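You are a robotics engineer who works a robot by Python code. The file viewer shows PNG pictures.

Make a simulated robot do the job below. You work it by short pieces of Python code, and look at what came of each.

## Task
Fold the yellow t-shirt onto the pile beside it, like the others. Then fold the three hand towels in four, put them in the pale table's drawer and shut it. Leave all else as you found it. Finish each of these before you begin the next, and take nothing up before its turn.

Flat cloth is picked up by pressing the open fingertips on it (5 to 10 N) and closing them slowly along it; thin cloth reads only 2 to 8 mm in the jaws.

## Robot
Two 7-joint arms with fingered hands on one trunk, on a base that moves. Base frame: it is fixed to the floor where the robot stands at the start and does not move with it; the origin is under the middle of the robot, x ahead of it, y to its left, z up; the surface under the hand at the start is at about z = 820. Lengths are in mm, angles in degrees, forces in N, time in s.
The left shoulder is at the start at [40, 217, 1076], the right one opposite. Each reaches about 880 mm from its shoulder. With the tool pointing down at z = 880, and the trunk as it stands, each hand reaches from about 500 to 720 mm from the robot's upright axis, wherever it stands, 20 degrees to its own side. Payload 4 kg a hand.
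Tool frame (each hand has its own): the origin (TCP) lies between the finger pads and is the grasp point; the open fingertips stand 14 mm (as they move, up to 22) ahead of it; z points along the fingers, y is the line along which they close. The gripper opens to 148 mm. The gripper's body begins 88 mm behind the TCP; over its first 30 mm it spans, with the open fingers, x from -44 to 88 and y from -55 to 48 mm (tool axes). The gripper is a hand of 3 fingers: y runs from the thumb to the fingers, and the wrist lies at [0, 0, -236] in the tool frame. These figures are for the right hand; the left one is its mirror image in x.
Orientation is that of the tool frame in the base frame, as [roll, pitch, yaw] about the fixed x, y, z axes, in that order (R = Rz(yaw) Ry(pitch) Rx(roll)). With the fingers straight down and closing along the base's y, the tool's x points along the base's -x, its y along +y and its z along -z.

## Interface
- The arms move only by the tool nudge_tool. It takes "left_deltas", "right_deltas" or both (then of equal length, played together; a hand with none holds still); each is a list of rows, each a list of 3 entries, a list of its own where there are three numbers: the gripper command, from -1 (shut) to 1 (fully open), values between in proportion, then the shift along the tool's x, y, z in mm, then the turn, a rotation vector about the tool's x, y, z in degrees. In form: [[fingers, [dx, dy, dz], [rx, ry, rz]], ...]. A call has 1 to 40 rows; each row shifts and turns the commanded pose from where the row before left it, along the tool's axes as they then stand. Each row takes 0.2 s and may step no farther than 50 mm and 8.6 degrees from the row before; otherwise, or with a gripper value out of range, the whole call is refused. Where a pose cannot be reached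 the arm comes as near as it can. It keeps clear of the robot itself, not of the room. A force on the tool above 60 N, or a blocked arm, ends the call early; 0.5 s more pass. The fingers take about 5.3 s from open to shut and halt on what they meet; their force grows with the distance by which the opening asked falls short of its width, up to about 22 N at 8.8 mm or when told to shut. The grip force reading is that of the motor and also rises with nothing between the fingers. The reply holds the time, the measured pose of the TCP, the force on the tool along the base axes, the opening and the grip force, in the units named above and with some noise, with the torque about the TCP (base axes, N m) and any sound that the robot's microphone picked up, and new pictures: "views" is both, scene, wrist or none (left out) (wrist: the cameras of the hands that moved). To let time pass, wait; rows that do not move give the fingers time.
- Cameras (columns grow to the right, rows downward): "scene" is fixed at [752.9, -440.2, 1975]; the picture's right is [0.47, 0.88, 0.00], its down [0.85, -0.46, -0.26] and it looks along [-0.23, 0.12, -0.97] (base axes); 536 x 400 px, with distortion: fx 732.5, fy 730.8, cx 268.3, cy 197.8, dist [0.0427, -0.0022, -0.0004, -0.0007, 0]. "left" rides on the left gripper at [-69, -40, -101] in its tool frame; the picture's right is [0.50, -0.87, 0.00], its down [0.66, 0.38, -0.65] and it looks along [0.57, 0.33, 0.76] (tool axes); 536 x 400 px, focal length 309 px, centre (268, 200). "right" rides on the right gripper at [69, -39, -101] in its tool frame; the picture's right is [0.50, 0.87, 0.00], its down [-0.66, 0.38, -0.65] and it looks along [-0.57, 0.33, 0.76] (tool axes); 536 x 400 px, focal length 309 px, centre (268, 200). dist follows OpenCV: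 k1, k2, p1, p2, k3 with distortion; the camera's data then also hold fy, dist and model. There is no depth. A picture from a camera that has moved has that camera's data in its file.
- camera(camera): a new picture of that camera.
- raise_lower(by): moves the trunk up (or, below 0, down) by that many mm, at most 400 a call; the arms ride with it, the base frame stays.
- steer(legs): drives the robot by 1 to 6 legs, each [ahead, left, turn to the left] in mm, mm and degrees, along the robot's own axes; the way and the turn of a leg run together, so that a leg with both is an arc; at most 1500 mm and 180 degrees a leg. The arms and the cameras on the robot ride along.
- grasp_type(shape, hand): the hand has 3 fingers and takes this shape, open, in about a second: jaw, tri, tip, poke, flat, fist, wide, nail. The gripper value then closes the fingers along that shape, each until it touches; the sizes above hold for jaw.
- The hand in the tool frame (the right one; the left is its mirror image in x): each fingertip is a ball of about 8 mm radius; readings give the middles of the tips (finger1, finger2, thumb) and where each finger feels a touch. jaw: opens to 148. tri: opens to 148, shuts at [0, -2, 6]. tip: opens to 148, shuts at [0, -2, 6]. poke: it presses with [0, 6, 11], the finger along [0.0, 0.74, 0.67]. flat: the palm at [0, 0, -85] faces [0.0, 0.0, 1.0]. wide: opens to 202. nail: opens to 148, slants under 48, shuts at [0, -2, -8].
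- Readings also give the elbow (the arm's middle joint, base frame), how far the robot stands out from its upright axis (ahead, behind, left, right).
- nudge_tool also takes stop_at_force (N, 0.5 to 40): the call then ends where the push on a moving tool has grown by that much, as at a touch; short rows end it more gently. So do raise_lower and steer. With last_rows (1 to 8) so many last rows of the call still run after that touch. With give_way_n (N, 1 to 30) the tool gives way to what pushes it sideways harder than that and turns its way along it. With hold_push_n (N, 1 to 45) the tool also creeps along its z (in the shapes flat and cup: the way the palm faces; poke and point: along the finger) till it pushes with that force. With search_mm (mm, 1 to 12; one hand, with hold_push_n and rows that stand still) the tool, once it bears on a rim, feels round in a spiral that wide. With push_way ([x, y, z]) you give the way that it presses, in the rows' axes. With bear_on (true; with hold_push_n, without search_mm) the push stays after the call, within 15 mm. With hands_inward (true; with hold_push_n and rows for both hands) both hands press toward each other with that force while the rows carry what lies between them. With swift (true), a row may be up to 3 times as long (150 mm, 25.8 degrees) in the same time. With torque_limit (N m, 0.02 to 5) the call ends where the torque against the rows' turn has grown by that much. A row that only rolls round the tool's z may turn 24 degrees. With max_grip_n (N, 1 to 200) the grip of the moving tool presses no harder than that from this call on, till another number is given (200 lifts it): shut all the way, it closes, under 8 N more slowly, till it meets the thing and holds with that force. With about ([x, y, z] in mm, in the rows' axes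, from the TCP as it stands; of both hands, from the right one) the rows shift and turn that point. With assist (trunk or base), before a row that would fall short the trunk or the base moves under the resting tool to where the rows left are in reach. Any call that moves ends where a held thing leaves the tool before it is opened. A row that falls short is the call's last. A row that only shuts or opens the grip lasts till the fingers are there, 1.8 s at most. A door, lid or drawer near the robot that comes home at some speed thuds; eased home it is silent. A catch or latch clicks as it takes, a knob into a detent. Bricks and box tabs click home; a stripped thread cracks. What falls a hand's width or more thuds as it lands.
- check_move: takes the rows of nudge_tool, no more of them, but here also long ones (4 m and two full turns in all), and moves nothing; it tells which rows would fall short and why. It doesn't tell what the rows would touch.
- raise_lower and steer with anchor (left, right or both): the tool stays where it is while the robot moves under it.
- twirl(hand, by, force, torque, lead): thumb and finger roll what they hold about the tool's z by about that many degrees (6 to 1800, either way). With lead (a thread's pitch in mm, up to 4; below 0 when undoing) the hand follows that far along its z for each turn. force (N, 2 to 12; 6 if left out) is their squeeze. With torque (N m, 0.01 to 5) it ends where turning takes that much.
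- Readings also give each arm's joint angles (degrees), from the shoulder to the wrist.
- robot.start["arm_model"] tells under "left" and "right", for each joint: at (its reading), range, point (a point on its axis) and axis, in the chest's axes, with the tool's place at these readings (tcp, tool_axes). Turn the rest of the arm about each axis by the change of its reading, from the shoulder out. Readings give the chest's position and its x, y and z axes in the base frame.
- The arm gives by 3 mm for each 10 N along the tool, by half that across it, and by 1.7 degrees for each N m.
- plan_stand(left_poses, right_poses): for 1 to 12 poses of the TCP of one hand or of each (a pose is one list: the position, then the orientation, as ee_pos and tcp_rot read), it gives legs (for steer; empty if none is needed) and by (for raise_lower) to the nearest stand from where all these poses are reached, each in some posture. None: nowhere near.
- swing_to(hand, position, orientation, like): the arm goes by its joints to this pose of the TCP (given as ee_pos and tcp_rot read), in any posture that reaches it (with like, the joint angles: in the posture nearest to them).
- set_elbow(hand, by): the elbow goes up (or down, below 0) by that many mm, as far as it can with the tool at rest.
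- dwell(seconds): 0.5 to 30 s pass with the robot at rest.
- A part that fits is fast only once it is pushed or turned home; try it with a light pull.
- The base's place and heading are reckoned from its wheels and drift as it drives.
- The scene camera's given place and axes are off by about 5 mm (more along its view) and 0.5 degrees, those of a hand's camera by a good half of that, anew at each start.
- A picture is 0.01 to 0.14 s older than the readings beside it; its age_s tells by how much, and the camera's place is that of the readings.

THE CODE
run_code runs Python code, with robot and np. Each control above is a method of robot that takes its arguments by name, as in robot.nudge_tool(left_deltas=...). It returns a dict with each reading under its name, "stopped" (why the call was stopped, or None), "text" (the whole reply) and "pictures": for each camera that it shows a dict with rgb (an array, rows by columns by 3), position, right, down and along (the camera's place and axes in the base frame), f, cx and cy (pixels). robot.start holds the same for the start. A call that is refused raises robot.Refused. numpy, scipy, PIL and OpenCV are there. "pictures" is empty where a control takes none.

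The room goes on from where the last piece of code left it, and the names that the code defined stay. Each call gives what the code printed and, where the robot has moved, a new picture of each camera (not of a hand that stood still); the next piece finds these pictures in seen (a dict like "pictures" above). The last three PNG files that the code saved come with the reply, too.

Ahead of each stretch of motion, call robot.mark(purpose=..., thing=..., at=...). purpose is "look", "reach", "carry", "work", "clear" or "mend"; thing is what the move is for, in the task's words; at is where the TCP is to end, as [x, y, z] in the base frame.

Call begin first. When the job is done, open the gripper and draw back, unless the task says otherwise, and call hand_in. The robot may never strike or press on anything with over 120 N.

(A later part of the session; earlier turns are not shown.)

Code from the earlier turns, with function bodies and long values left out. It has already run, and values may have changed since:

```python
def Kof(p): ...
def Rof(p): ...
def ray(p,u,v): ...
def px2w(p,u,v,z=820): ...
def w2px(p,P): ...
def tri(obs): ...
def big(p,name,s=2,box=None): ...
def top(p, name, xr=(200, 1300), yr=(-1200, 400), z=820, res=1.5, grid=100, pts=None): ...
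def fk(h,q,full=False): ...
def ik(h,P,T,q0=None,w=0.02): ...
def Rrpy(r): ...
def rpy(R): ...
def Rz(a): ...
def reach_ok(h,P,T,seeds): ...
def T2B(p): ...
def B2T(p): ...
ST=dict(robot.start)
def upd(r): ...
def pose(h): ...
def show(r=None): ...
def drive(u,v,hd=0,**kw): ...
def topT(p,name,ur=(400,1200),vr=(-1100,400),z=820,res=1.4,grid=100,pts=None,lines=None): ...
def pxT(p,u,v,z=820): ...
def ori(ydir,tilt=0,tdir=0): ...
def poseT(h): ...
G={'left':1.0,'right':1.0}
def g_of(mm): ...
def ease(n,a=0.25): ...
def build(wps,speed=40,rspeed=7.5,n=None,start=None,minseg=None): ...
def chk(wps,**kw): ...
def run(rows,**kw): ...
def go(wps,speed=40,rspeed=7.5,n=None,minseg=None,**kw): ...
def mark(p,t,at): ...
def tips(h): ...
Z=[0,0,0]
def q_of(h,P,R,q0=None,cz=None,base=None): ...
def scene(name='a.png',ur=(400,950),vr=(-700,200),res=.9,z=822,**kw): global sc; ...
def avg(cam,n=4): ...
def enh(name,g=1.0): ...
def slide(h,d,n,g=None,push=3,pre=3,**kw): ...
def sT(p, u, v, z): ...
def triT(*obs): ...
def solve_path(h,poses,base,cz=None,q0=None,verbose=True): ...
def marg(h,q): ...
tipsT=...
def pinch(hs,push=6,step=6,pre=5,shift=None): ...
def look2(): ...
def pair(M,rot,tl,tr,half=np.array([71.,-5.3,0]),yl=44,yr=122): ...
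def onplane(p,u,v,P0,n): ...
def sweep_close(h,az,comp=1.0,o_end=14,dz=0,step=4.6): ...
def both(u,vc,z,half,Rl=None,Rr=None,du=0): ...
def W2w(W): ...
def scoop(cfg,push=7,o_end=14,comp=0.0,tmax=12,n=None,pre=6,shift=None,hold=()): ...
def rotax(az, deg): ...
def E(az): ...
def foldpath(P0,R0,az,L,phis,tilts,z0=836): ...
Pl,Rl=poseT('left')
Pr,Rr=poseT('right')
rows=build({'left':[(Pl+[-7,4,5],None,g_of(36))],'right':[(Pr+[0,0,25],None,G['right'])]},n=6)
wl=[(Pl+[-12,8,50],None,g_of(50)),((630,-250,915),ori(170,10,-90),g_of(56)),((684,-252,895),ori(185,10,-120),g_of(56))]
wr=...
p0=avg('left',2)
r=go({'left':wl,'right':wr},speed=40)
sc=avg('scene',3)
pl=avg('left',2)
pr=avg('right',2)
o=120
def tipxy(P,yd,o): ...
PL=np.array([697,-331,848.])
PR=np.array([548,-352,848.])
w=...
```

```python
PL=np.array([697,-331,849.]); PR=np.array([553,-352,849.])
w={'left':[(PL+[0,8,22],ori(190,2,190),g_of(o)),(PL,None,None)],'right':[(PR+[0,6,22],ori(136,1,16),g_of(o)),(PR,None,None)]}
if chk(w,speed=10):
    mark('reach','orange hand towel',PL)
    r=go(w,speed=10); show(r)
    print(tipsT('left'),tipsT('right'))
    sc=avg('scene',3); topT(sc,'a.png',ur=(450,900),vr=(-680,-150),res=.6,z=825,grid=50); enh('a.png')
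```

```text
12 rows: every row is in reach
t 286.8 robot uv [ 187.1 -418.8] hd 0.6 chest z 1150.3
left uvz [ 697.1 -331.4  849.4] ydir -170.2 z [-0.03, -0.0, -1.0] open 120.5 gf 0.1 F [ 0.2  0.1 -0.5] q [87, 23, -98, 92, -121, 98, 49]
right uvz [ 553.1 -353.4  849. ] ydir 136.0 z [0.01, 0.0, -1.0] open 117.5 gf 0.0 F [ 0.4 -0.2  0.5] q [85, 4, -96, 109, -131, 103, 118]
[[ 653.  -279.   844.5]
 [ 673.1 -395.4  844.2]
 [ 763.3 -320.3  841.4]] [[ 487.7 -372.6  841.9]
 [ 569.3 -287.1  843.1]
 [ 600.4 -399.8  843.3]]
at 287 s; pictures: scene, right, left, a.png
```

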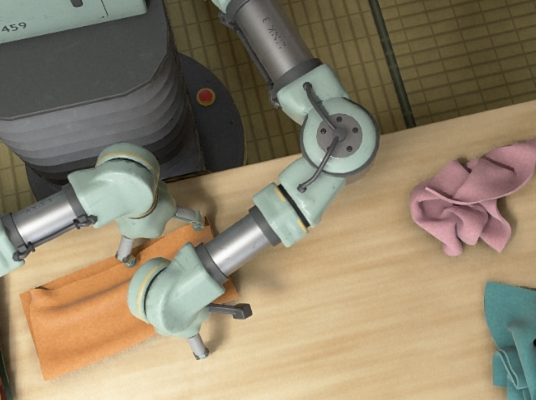

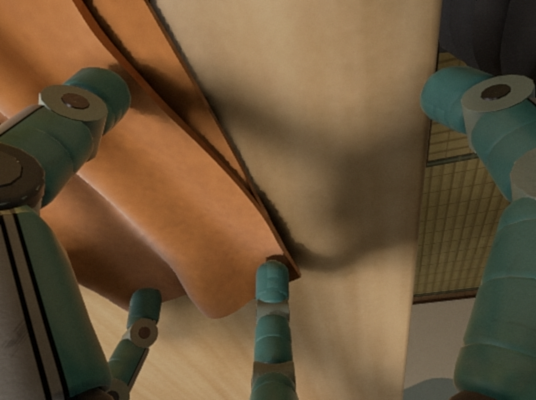

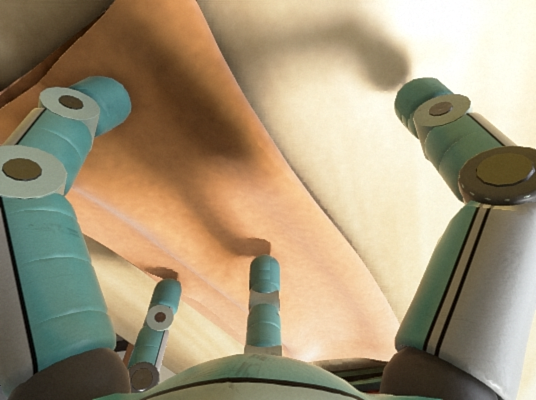

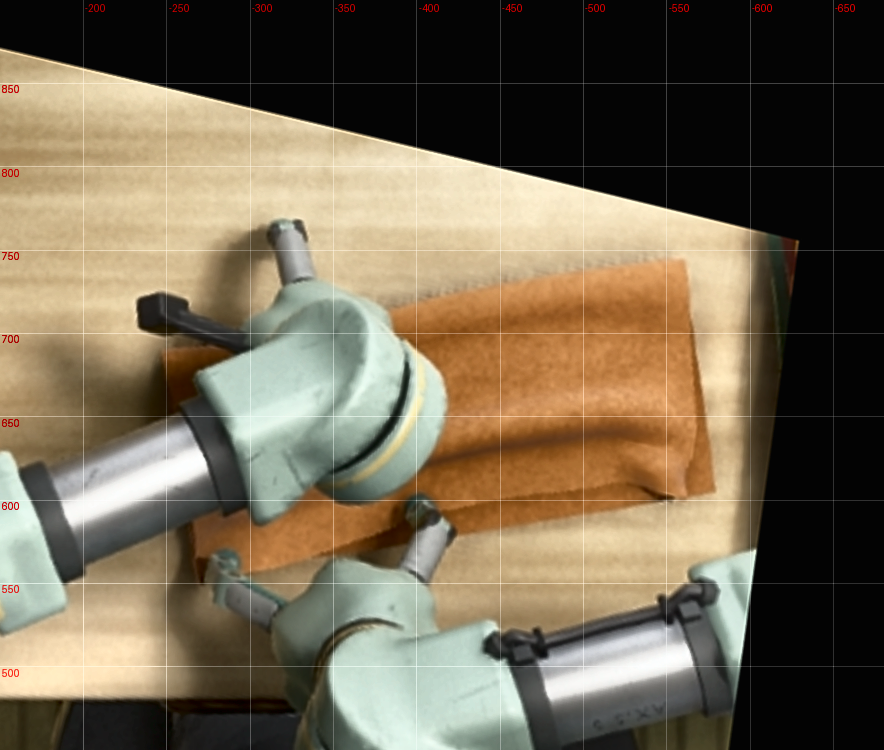

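```python
mark('work','orange hand towel',(725,-326,841))
r=run({'right':[[G['right'],[0,0,2.5],Z]]*2+[[G['right'],Z,Z]]*4},hold_push_n=7,bear_on=True); show(r)
P,R=poseT('left'); dd=(R.T@(E(10)*28/7)).tolist()
r=run({'left':[[G['left'],[0,0,3],Z]]*2+[[G['left'],Z,Z]]*3+[[G['left'],dd,Z]]*7},hold_push_n=2.5); show(r)
sc=avg('scene',3); topT(sc,'a.png',ur=(450,900),vr=(-680,-150),res=.6,z=825,grid=50); enh('a.png')
big(avg('right',2),'b.png',1.6)
```

```text
t 288.1 robot uv [ 187.1 -418.8] hd 0.6 chest z 1150.3
left uvz [ 697.1 -331.4  849.5] ydir -170.2 z [-0.03, -0.0, -1.0] open 120.5 gf 0.0 F [ 0.   0.  -0.4] q [87, 23, -98, 92, -121, 98, 48]
right uvz [ 553.3 -352.3  838.6] ydir 136.0 z [0.02, 0.01, -1.0] open 118.5 gf 0.2 F [-0.5 -0.1  4.9] q [84, 4, -97, 108, -132, 102, 118]
t 291.2 robot uv [ 187.1 -418.8] hd 0.6 chest z 1150.4
left uvz [ 723.5 -327.3  838.9] ydir -170.2 z [-0.03, -0.0, -1.0] open 119.8 gf 0.1 F [-3.1 -0.1  2.8] q [86, 21, -98, 84, -120, 97, 43]
right uvz [ 553.8 -352.4  838.2] ydir 136.1 z [0.02, 0.01, -1.0] open 120.3 gf 0.0 F [0.5 0.3 6.7] q [84, 4, -97, 108, -132, 102, 118]
at 291 s; pictures: scene, right, left, a.png, b.png
```

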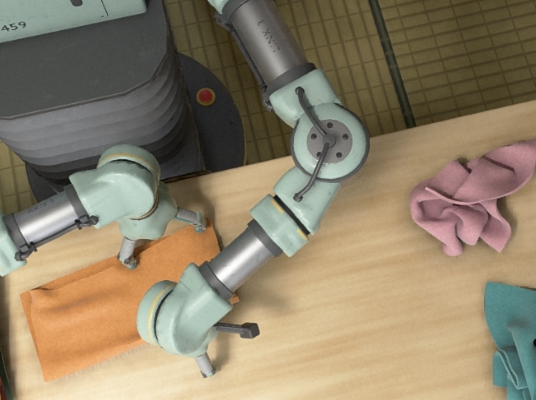

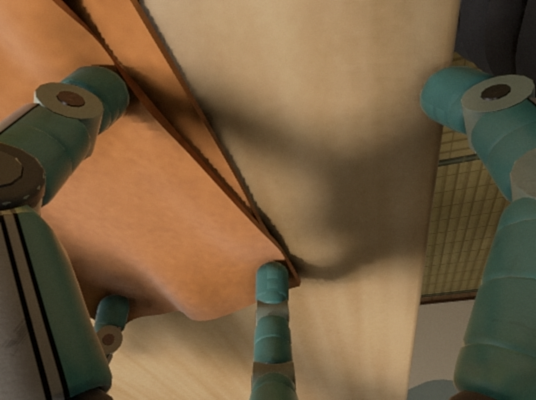

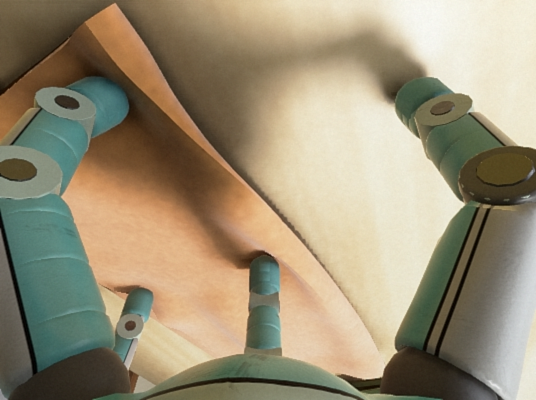

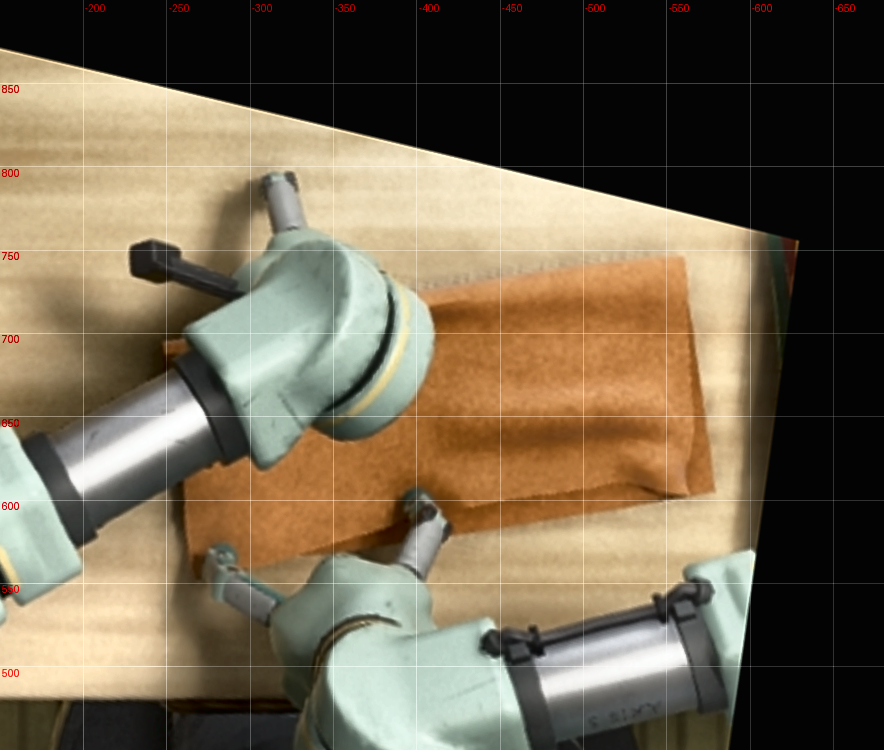

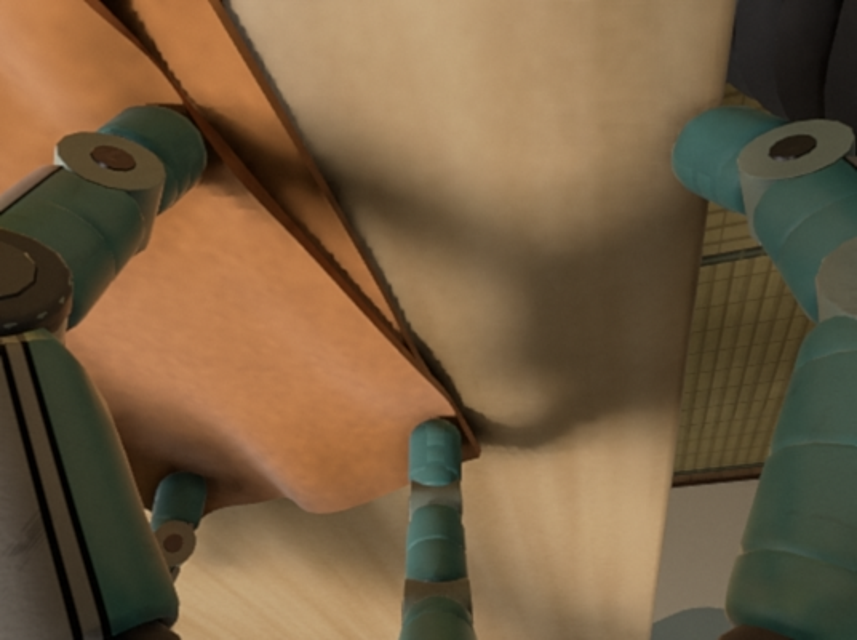

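```python
Pl,Rl=poseT('left'); Pr,Rr=poseT('right')
wl=[(Pl+[0,0,22],None,g_of(o)),((700,-285,880),ori(187,5,-140),g_of(58)),((687,-258,872),ori(180,8,-120),g_of(58))]
wr=[(Pr+[0,0,22],None,g_of(o)),((558,-318,880),ori(136,4,-30),g_of(60)),((566,-284,872),ori(135,8,-45),g_of(60))]
w={'left':wl,'right':wr}
if chk(w,speed=12):
    mark('reach','orange hand towel',(682,-264,838))
    r=go(w,speed=12); show(r)
    sc=avg('scene',3); topT(sc,'a.png',ur=(450,900),vr=(-680,-150),res=.6,z=825,grid=50); enh('a.png')
    pl=avg('left',2); pr=avg('right',2)
    topT(pl,'b.png',ur=(500,760),vr=(-420,-180),res=.35,z=825,grid=20)
    topT(pr,'c.png',ur=(500,760),vr=(-420,-180),res=.35,z=825,grid=20)
```

```text
11 rows: every row is in reach
t 293.8 robot uv [ 187.1 -418.8] hd 0.6 chest z 1150.3
left uvz [ 688.1 -257.6  871.2] ydir 179.9 z [-0.07, -0.12, -0.99] open 57.3 gf 0.0 F [-0.3  0.5  0.2] q [88, 37, -95, 97, -114, 95, 31]
right uvz [ 565.9 -284.2  868.8] ydir 135.1 z [0.09, -0.1, -0.99] open 58.9 gf 0.0 F [ 0.1 -0.5  1.1] q [90, -11, -98, 93, -129, 108, 116]
at 294 s; pictures: scene, right, left, a.png, b.png, c.png
```

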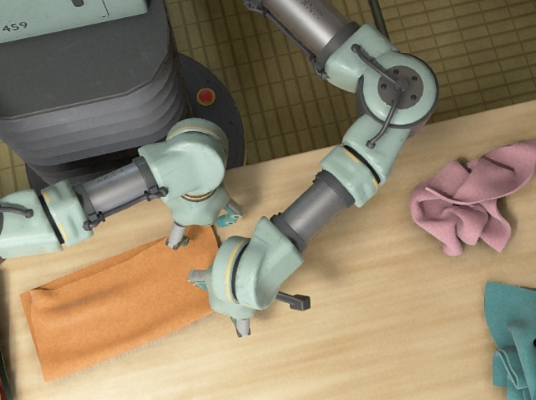

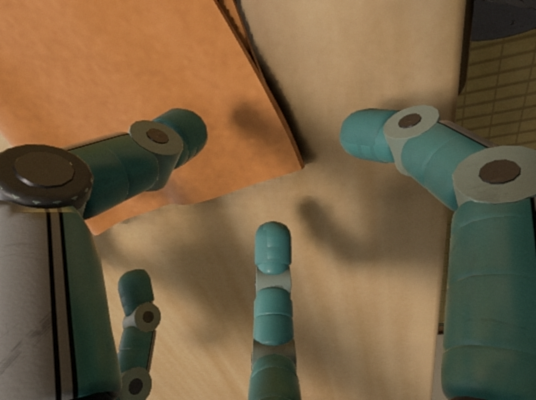

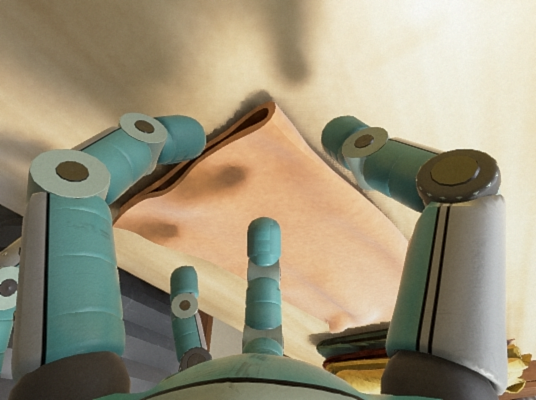

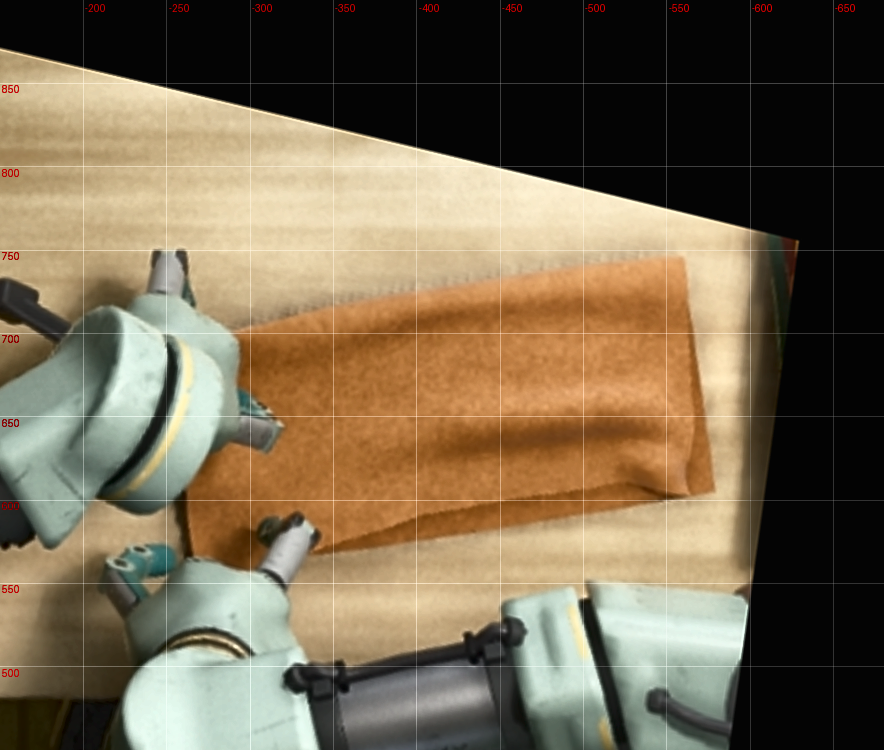

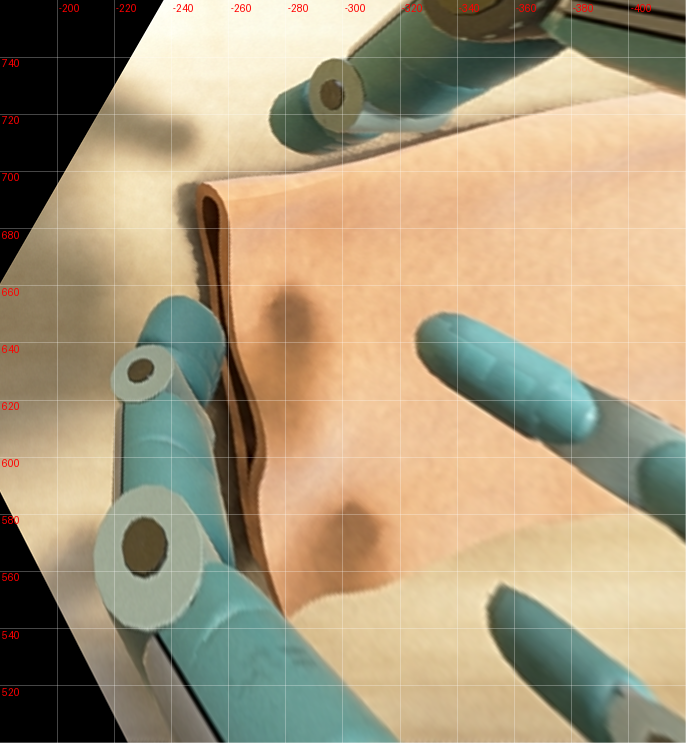

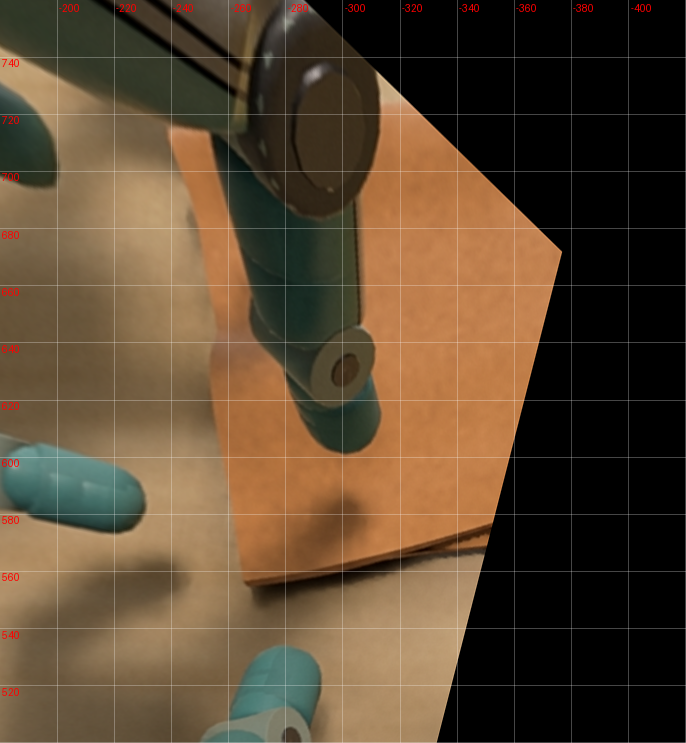

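```python
w={'left':[((686,-267,845),ori(182,7,-118),None)],'right':[((573,-281,845),ori(128,7,-52),None)]}
r=go(w,speed=10)
r=scoop({'left':(182,7,-118),'right':(128,7,-52)},push=6,comp=0.7,tmax=15,pre=5,shift={'left':(0,0,-4),'right':(0,0,-4)}); show(r)
look2()
```

```text
t 299.0 robot uv [ 187.1 -418.8] hd 0.6 chest z 1150.4
left uvz [ 678.1 -281.3  833.6] ydir -178.9 z [-0.11, -0.23, -0.97] open 20.7 gf 21.9 F [0.5 2.  5.2] q [81, 37, -92, 95, -112, 90, 32]
right uvz [ 584.  -294.2  834.7] ydir 127.8 z [0.16, -0.2, -0.97] open 20.2 gf 22.2 F [-0.5  0.4  4.7] q [88, -14, -104, 88, -133, 109, 121]
at 299 s; pictures: scene, right, left, b.png, c.png
```

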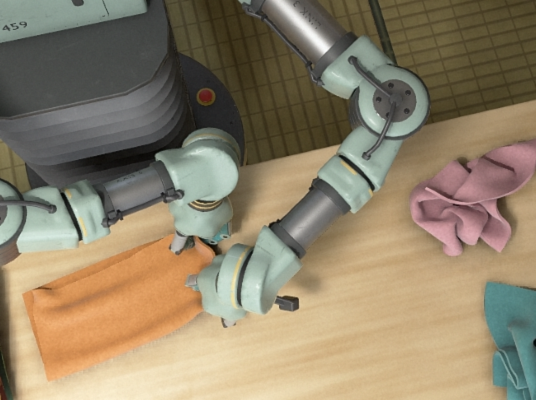

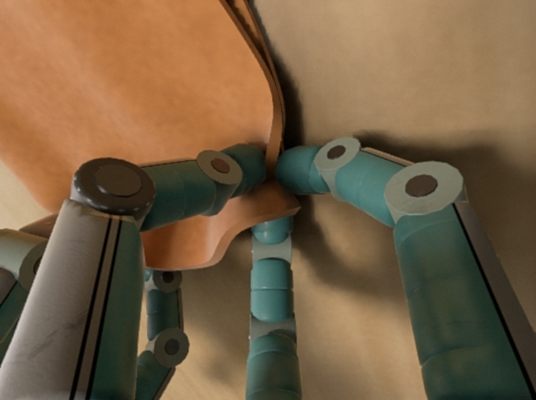

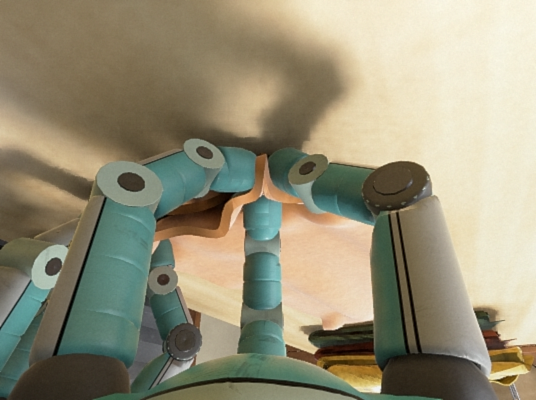

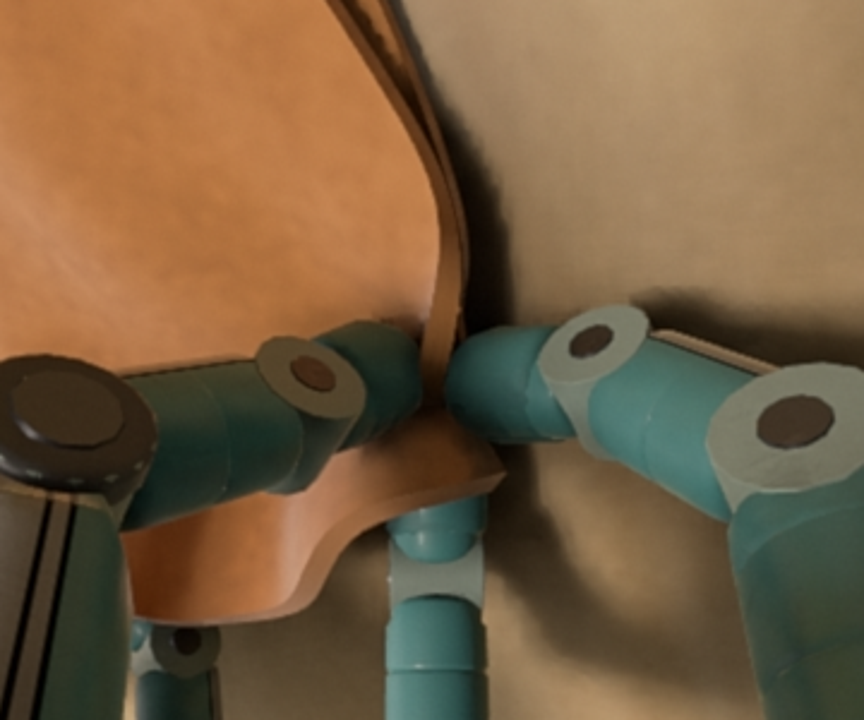

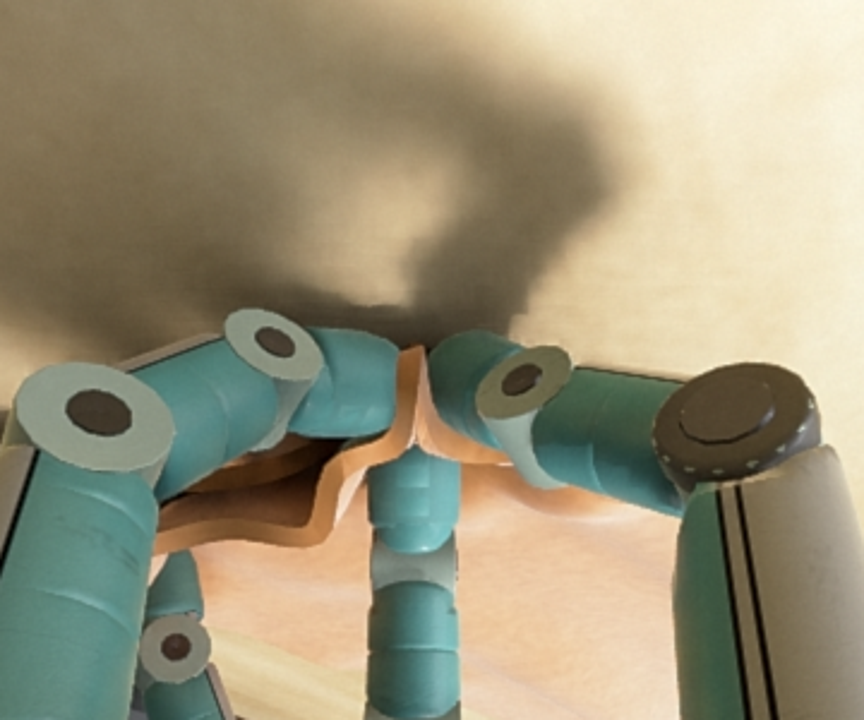

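```python
P0l,R0l=poseT('left'); P0r,R0r=poseT('right')
ax_=E(-81); nr=E(9)
def fp(s,z,t,sp=4):
    return ((np.r_[(P0l+ax_*s+nr*sp)[:2],z],rotax(99,t)@R0l,None),(np.r_[(P0r+ax_*s-nr*sp)[:2],z],rotax(99,t)@R0r,None))
pts_=[fp(4,860,0,1),fp(22,900,4,3),fp(70,950,16)]
w={'left':[p[0] for p in pts_],'right':[p[1] for p in pts_]}
if chk(w,speed=18):
    mark('work','orange hand towel',(713,-503,890))
    r=go(w,speed=18); show(r)
    sc=avg('scene',2); topT(sc,'a.png',ur=(450,900),vr=(-680,-150),res=.6,z=825,grid=50); enh('a.png')
    big(avg('right',2),'b.png',1.6);big(avg('left',2),'c.png',1.6)
```

```text
10 rows: every row is in reach
t 302.2 robot uv [ 187.1 -418.8] hd 0.6 chest z 1150.3
left uvz [ 692.9 -351.1  946. ] ydir -176.5 z [-0.16, 0.04, -0.99] open 14.3 gf 9.7 F [-0.  -0.3 -0.1] q [99, 17, -99, 83, -110, 111, 32]
right uvz [ 591.7 -365.4  947.5] ydir 127.0 z [0.11, 0.06, -0.99] open 19.3 gf 21.9 F [ 0.5  0.  -0.7] q [94, 8, -88, 111, -127, 107, 122]
at 302 s; pictures: scene, right, left, a.png, b.png, c.png
```

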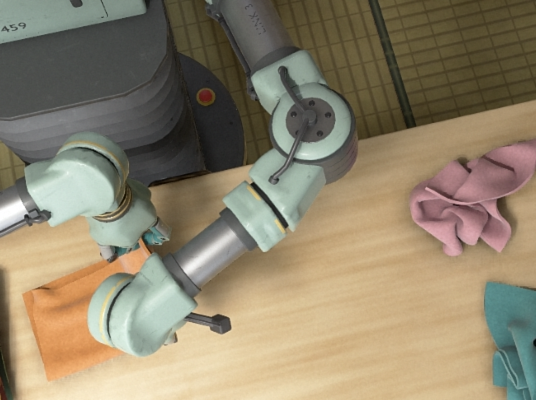

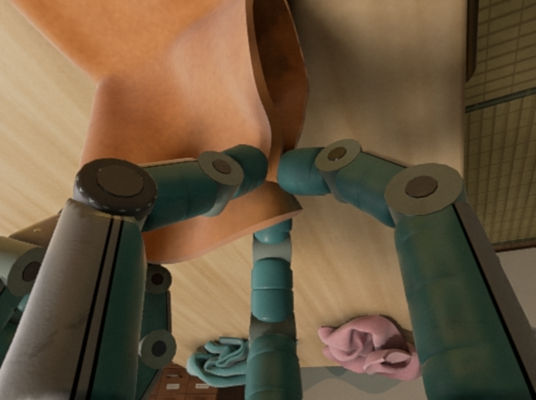

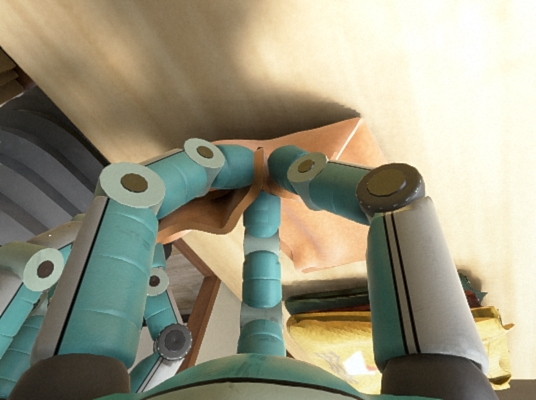

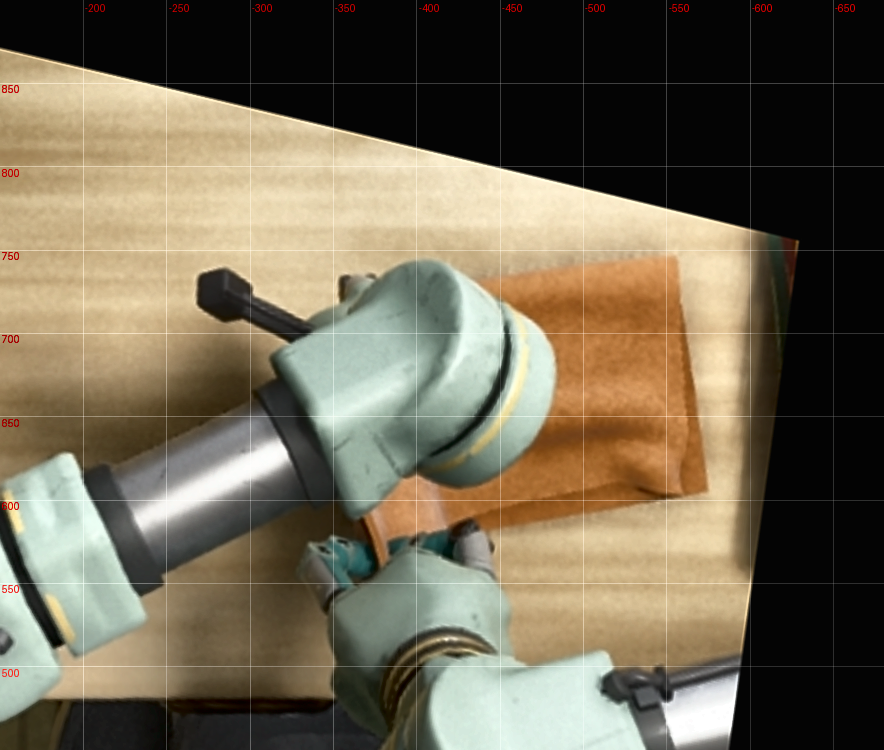

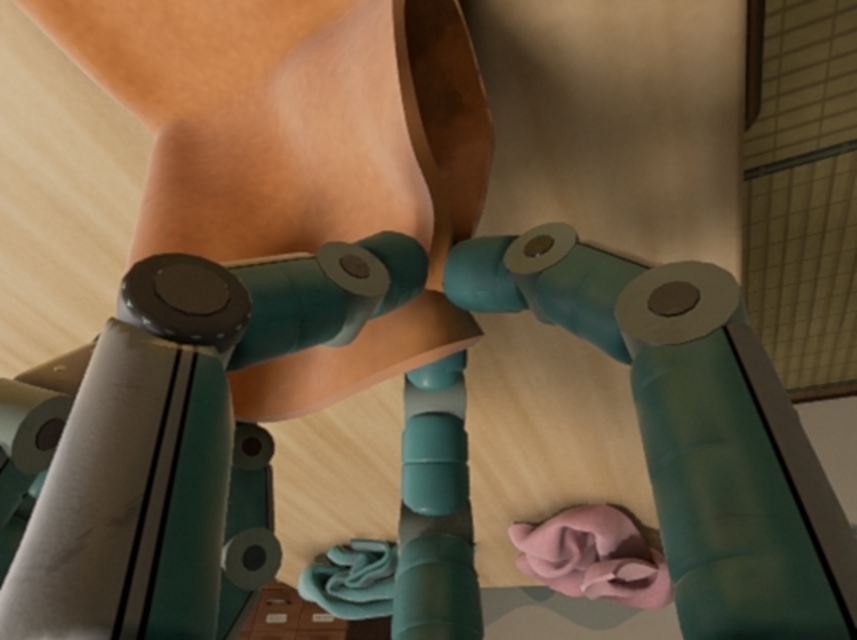

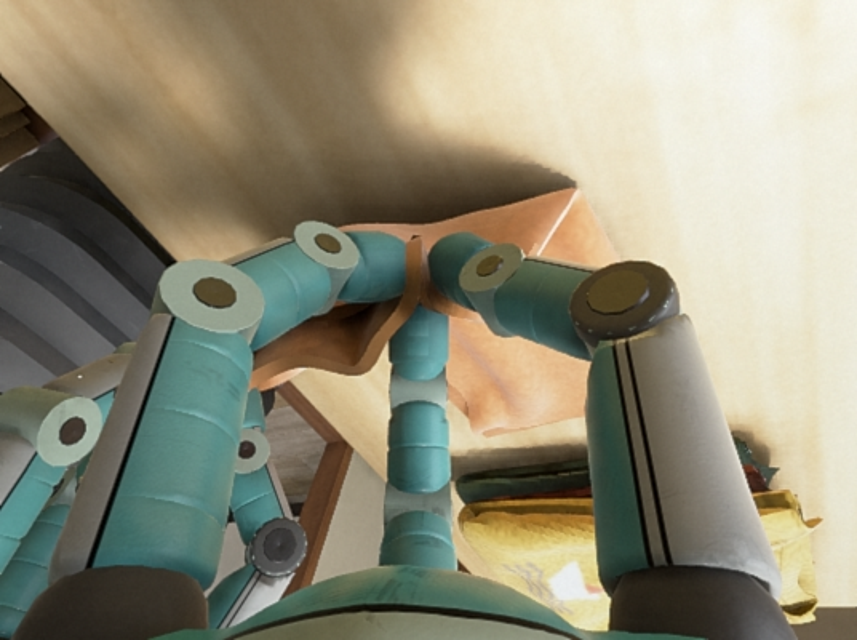

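```python
pl=avg('left',1); pr=avg('right',1)
print('kink',pxT(pl,361,118,824),pxT(pr,99,80,830))
x,y,h0=ST['robot x, y, heading']
r=upd(robot.steer(legs=[[12,-112,0]])); show(r)
pl=avg('left',2); pr=avg('right',2)
big(pr,'b.png',1.6);big(pl,'c.png',1.6)
sc=avg('scene',2); topT(sc,'a.png',ur=(450,900),vr=(-680,-150),res=.6,z=825,grid=50); enh('a.png')
```

```text
kink [ 724.8 -400.5  824. ] [ 721.2 -404.6  830. ]
t 304.2 robot uv [ 199.8 -534.8] hd 0.5 chest z 1150.3
left uvz [ 705.5 -462.1  946. ] ydir -176.5 z [-0.16, 0.04, -0.99] open 14.3 gf 9.9 F [0.4 0.1 0.2] q [99, 17, -99, 83, -110, 111, 32]
right uvz [ 604.  -476.5  947.4] ydir 127.1 z [0.11, 0.07, -0.99] open 18.4 gf 22.1 F [ 0.   0.3 -0.1] q [94, 8, -88, 111, -127, 107, 122]
at 304 s; pictures: scene, right, left, b.png, c.png, a.png
```

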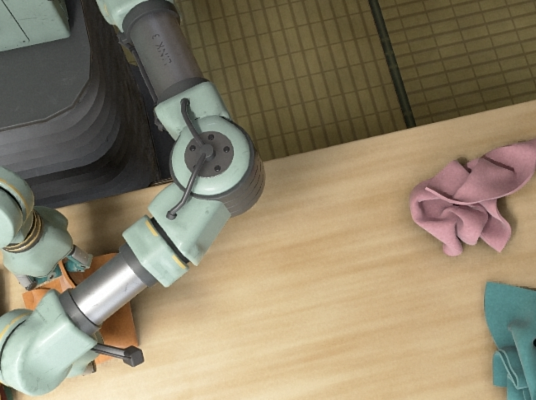

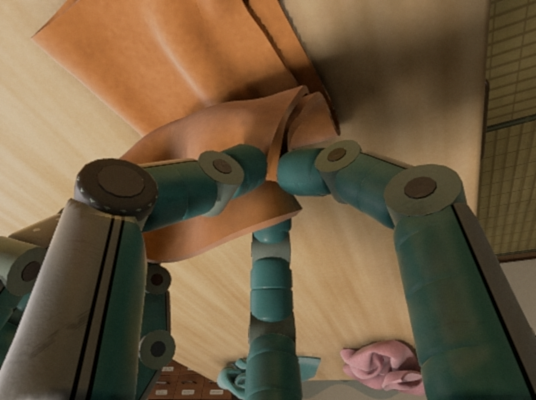

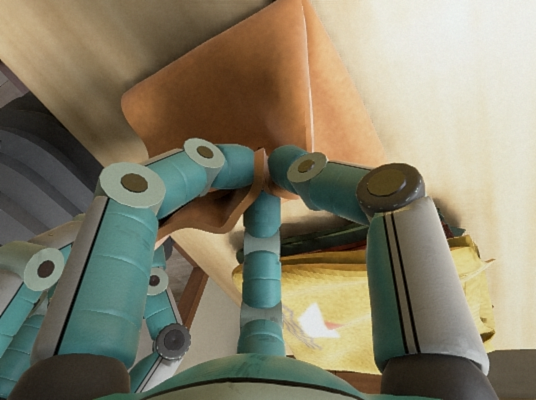

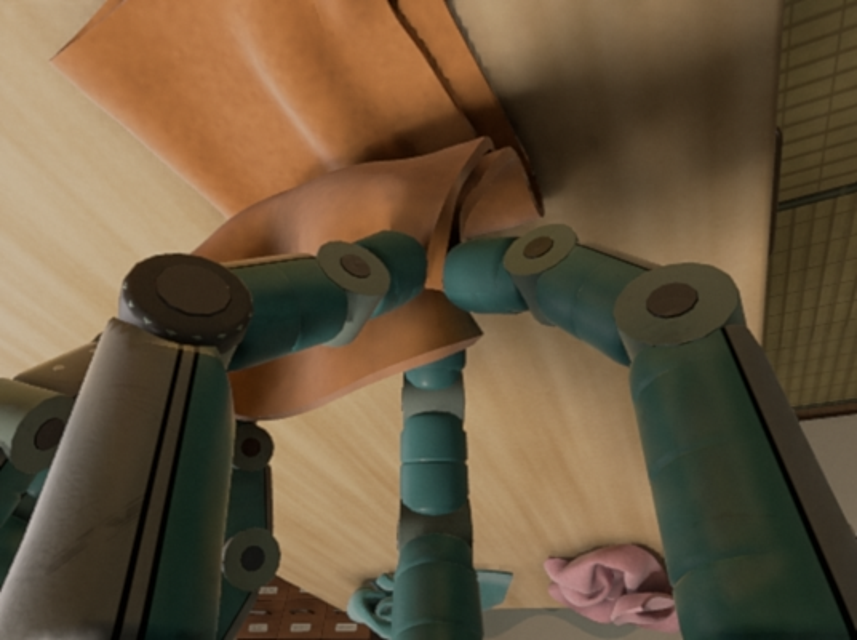

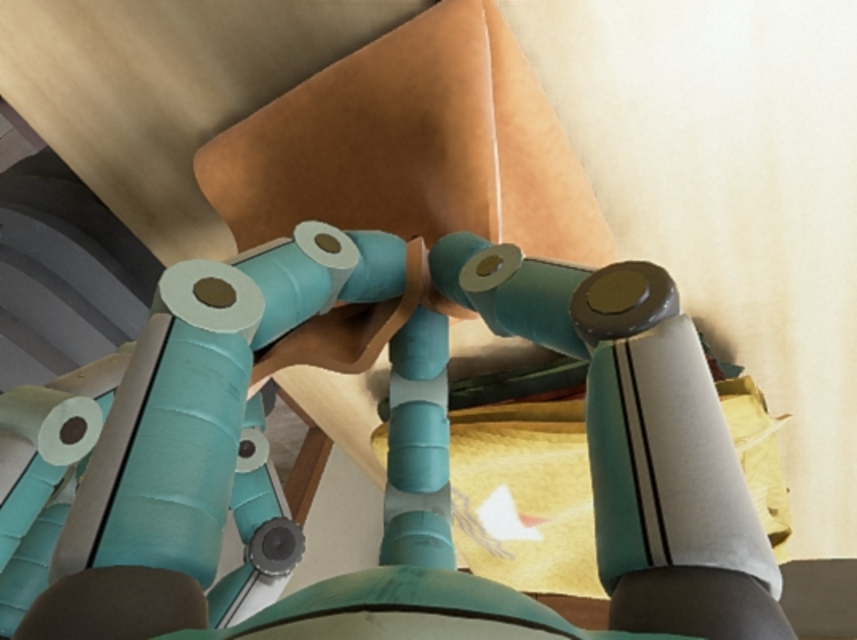

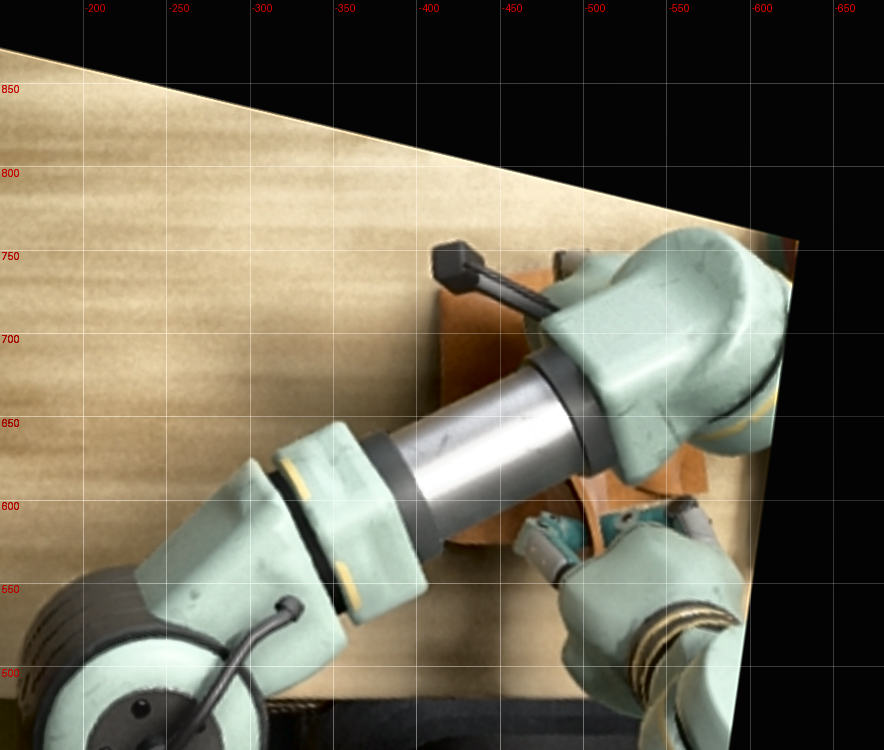

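```python
w={'left':[((716,-484,922),rotax(99,32)@R0l,None),((727,-503,878),rotax(99,50)@R0l,None)],
   'right':[((610,-503,922),rotax(99,32)@R0r,None),((616,-524,877),rotax(99,50)@R0r,None)]}
if chk(w,speed=14,rspeed=5):
    r=go(w,speed=14,rspeed=5); show(r)
    pl=avg('left',2); pr=avg('right',2)
    big(pr,'b.png',1.6);big(pl,'c.png',1.6)
    sc=avg('scene',2); topT(sc,'a.png',ur=(450,900),vr=(-680,-150),res=.6,z=825,grid=50); enh('a.png')
```

```text
9 rows: every row is in reach
t 307.6 robot uv [ 199.8 -534.8] hd 0.5 chest z 1150.3
left uvz [ 729.  -506.1  877.8] ydir -170.9 z [-0.24, 0.58, -0.78] open 14.0 gf 10.1 F [-1.2 -0.1  0.5] q [92, -22, -133, 31, -115, 135, 0]
right uvz [ 615.9 -524.   876.9] ydir 130.8 z [0.04, 0.61, -0.8] open 17.7 gf 21.5 F [ 0.7 -0.2 -0.8] q [64, 35, -74, 120, -125, 76, 115]
at 308 s; pictures: scene, right, left, b.png, c.png, a.png
```

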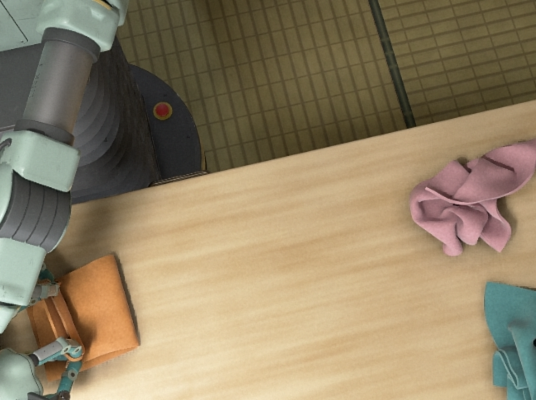

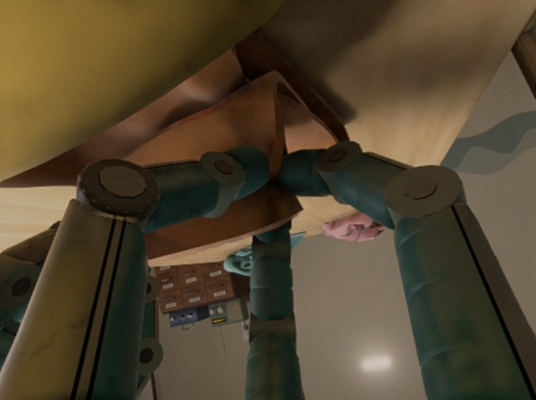

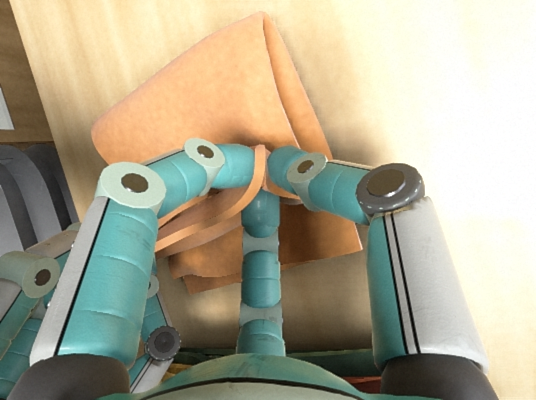

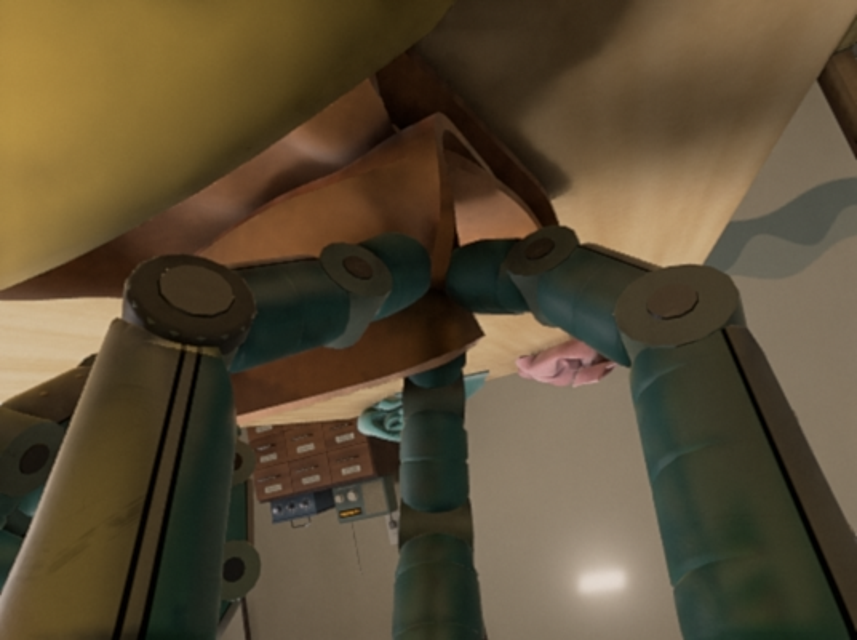

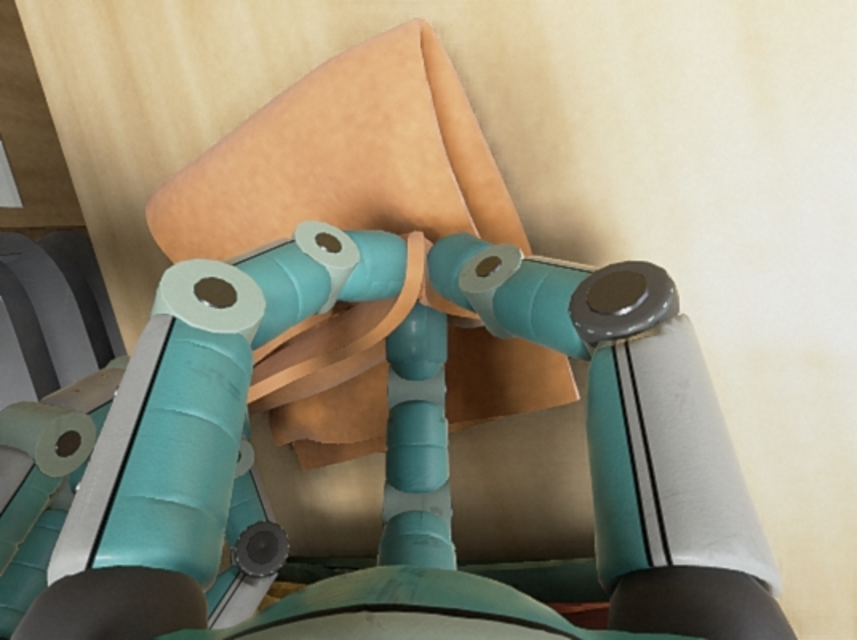

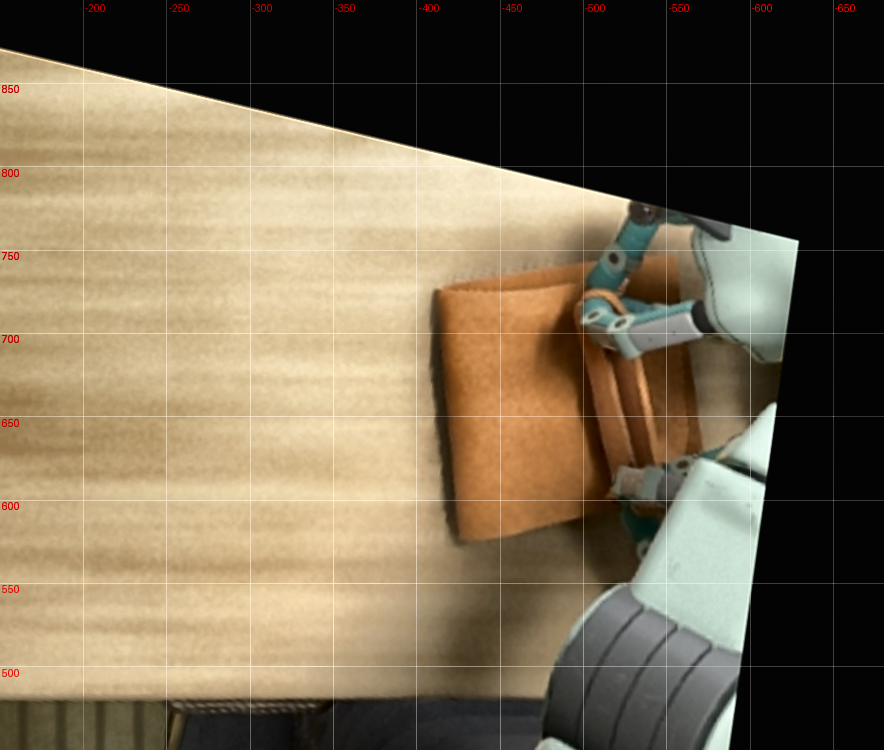

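```python
def camz(P,R,h): return np.array(P)+R@np.array([69 if h=='right' else -69,-39,-101])
print('cam now',camz(*poseT('right'),'right'))
w1={'left':[((732,-524,886),rotax(99,41)@R0l,None)],'right':[((618,-540,886),rotax(99,41)@R0r,None)]}
w2={'left':[((734,-533,889),rotax(99,37)@R0l,g_of(40))],'right':[((618,-549,889),rotax(99,37)@R0r,g_of(40))]}
for w in (w1,w2): print(camz(w['right'][0][0],w['right'][0][1],'right'))
if chk({h:w1[h]+w2[h] for h in w1},speed=7,rspeed=4):
    r=go(w1,speed=7,rspeed=4)
    mark('clear','orange hand towel',(730,-520,940))
    r=go(w2,n=6); show(r)
    pl=avg('left',2); pr=avg('right',2)
    big(pr,'b.png',1.6);big(pl,'c.png',1.6)
    sc=avg('scene',2); topT(sc,'a.png',ur=(450,900),vr=(-680,-150),res=.6,z=825,grid=50); enh('a.png')
```

```text
cam now [ 578.2 -641.3  912.9]
[ 579.5 -650.6  938.7]
[ 578.9 -655.7  948.8]
6 rows: every row is in reach
t 311.1 robot uv [ 199.8 -534.8] hd 0.5 chest z 1151.5
left uvz [ 733.7 -532.2  888.6] ydir -173.0 z [-0.22, 0.38, -0.9] open 40.0 gf 0.0 F [0.5 0.8 0.1] q [93, -13, -113, 42, -120, 128, 11]
right uvz [ 617.3 -548.9  889.7] ydir 128.2 z [0.06, 0.42, -0.91] open 40.2 gf 0.1 F [-1.1 -0.2 -0.8] q [74, 33, -79, 122, -129, 88, 116]
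at 311 s; pictures: scene, right, left, b.png, c.png, a.png
```

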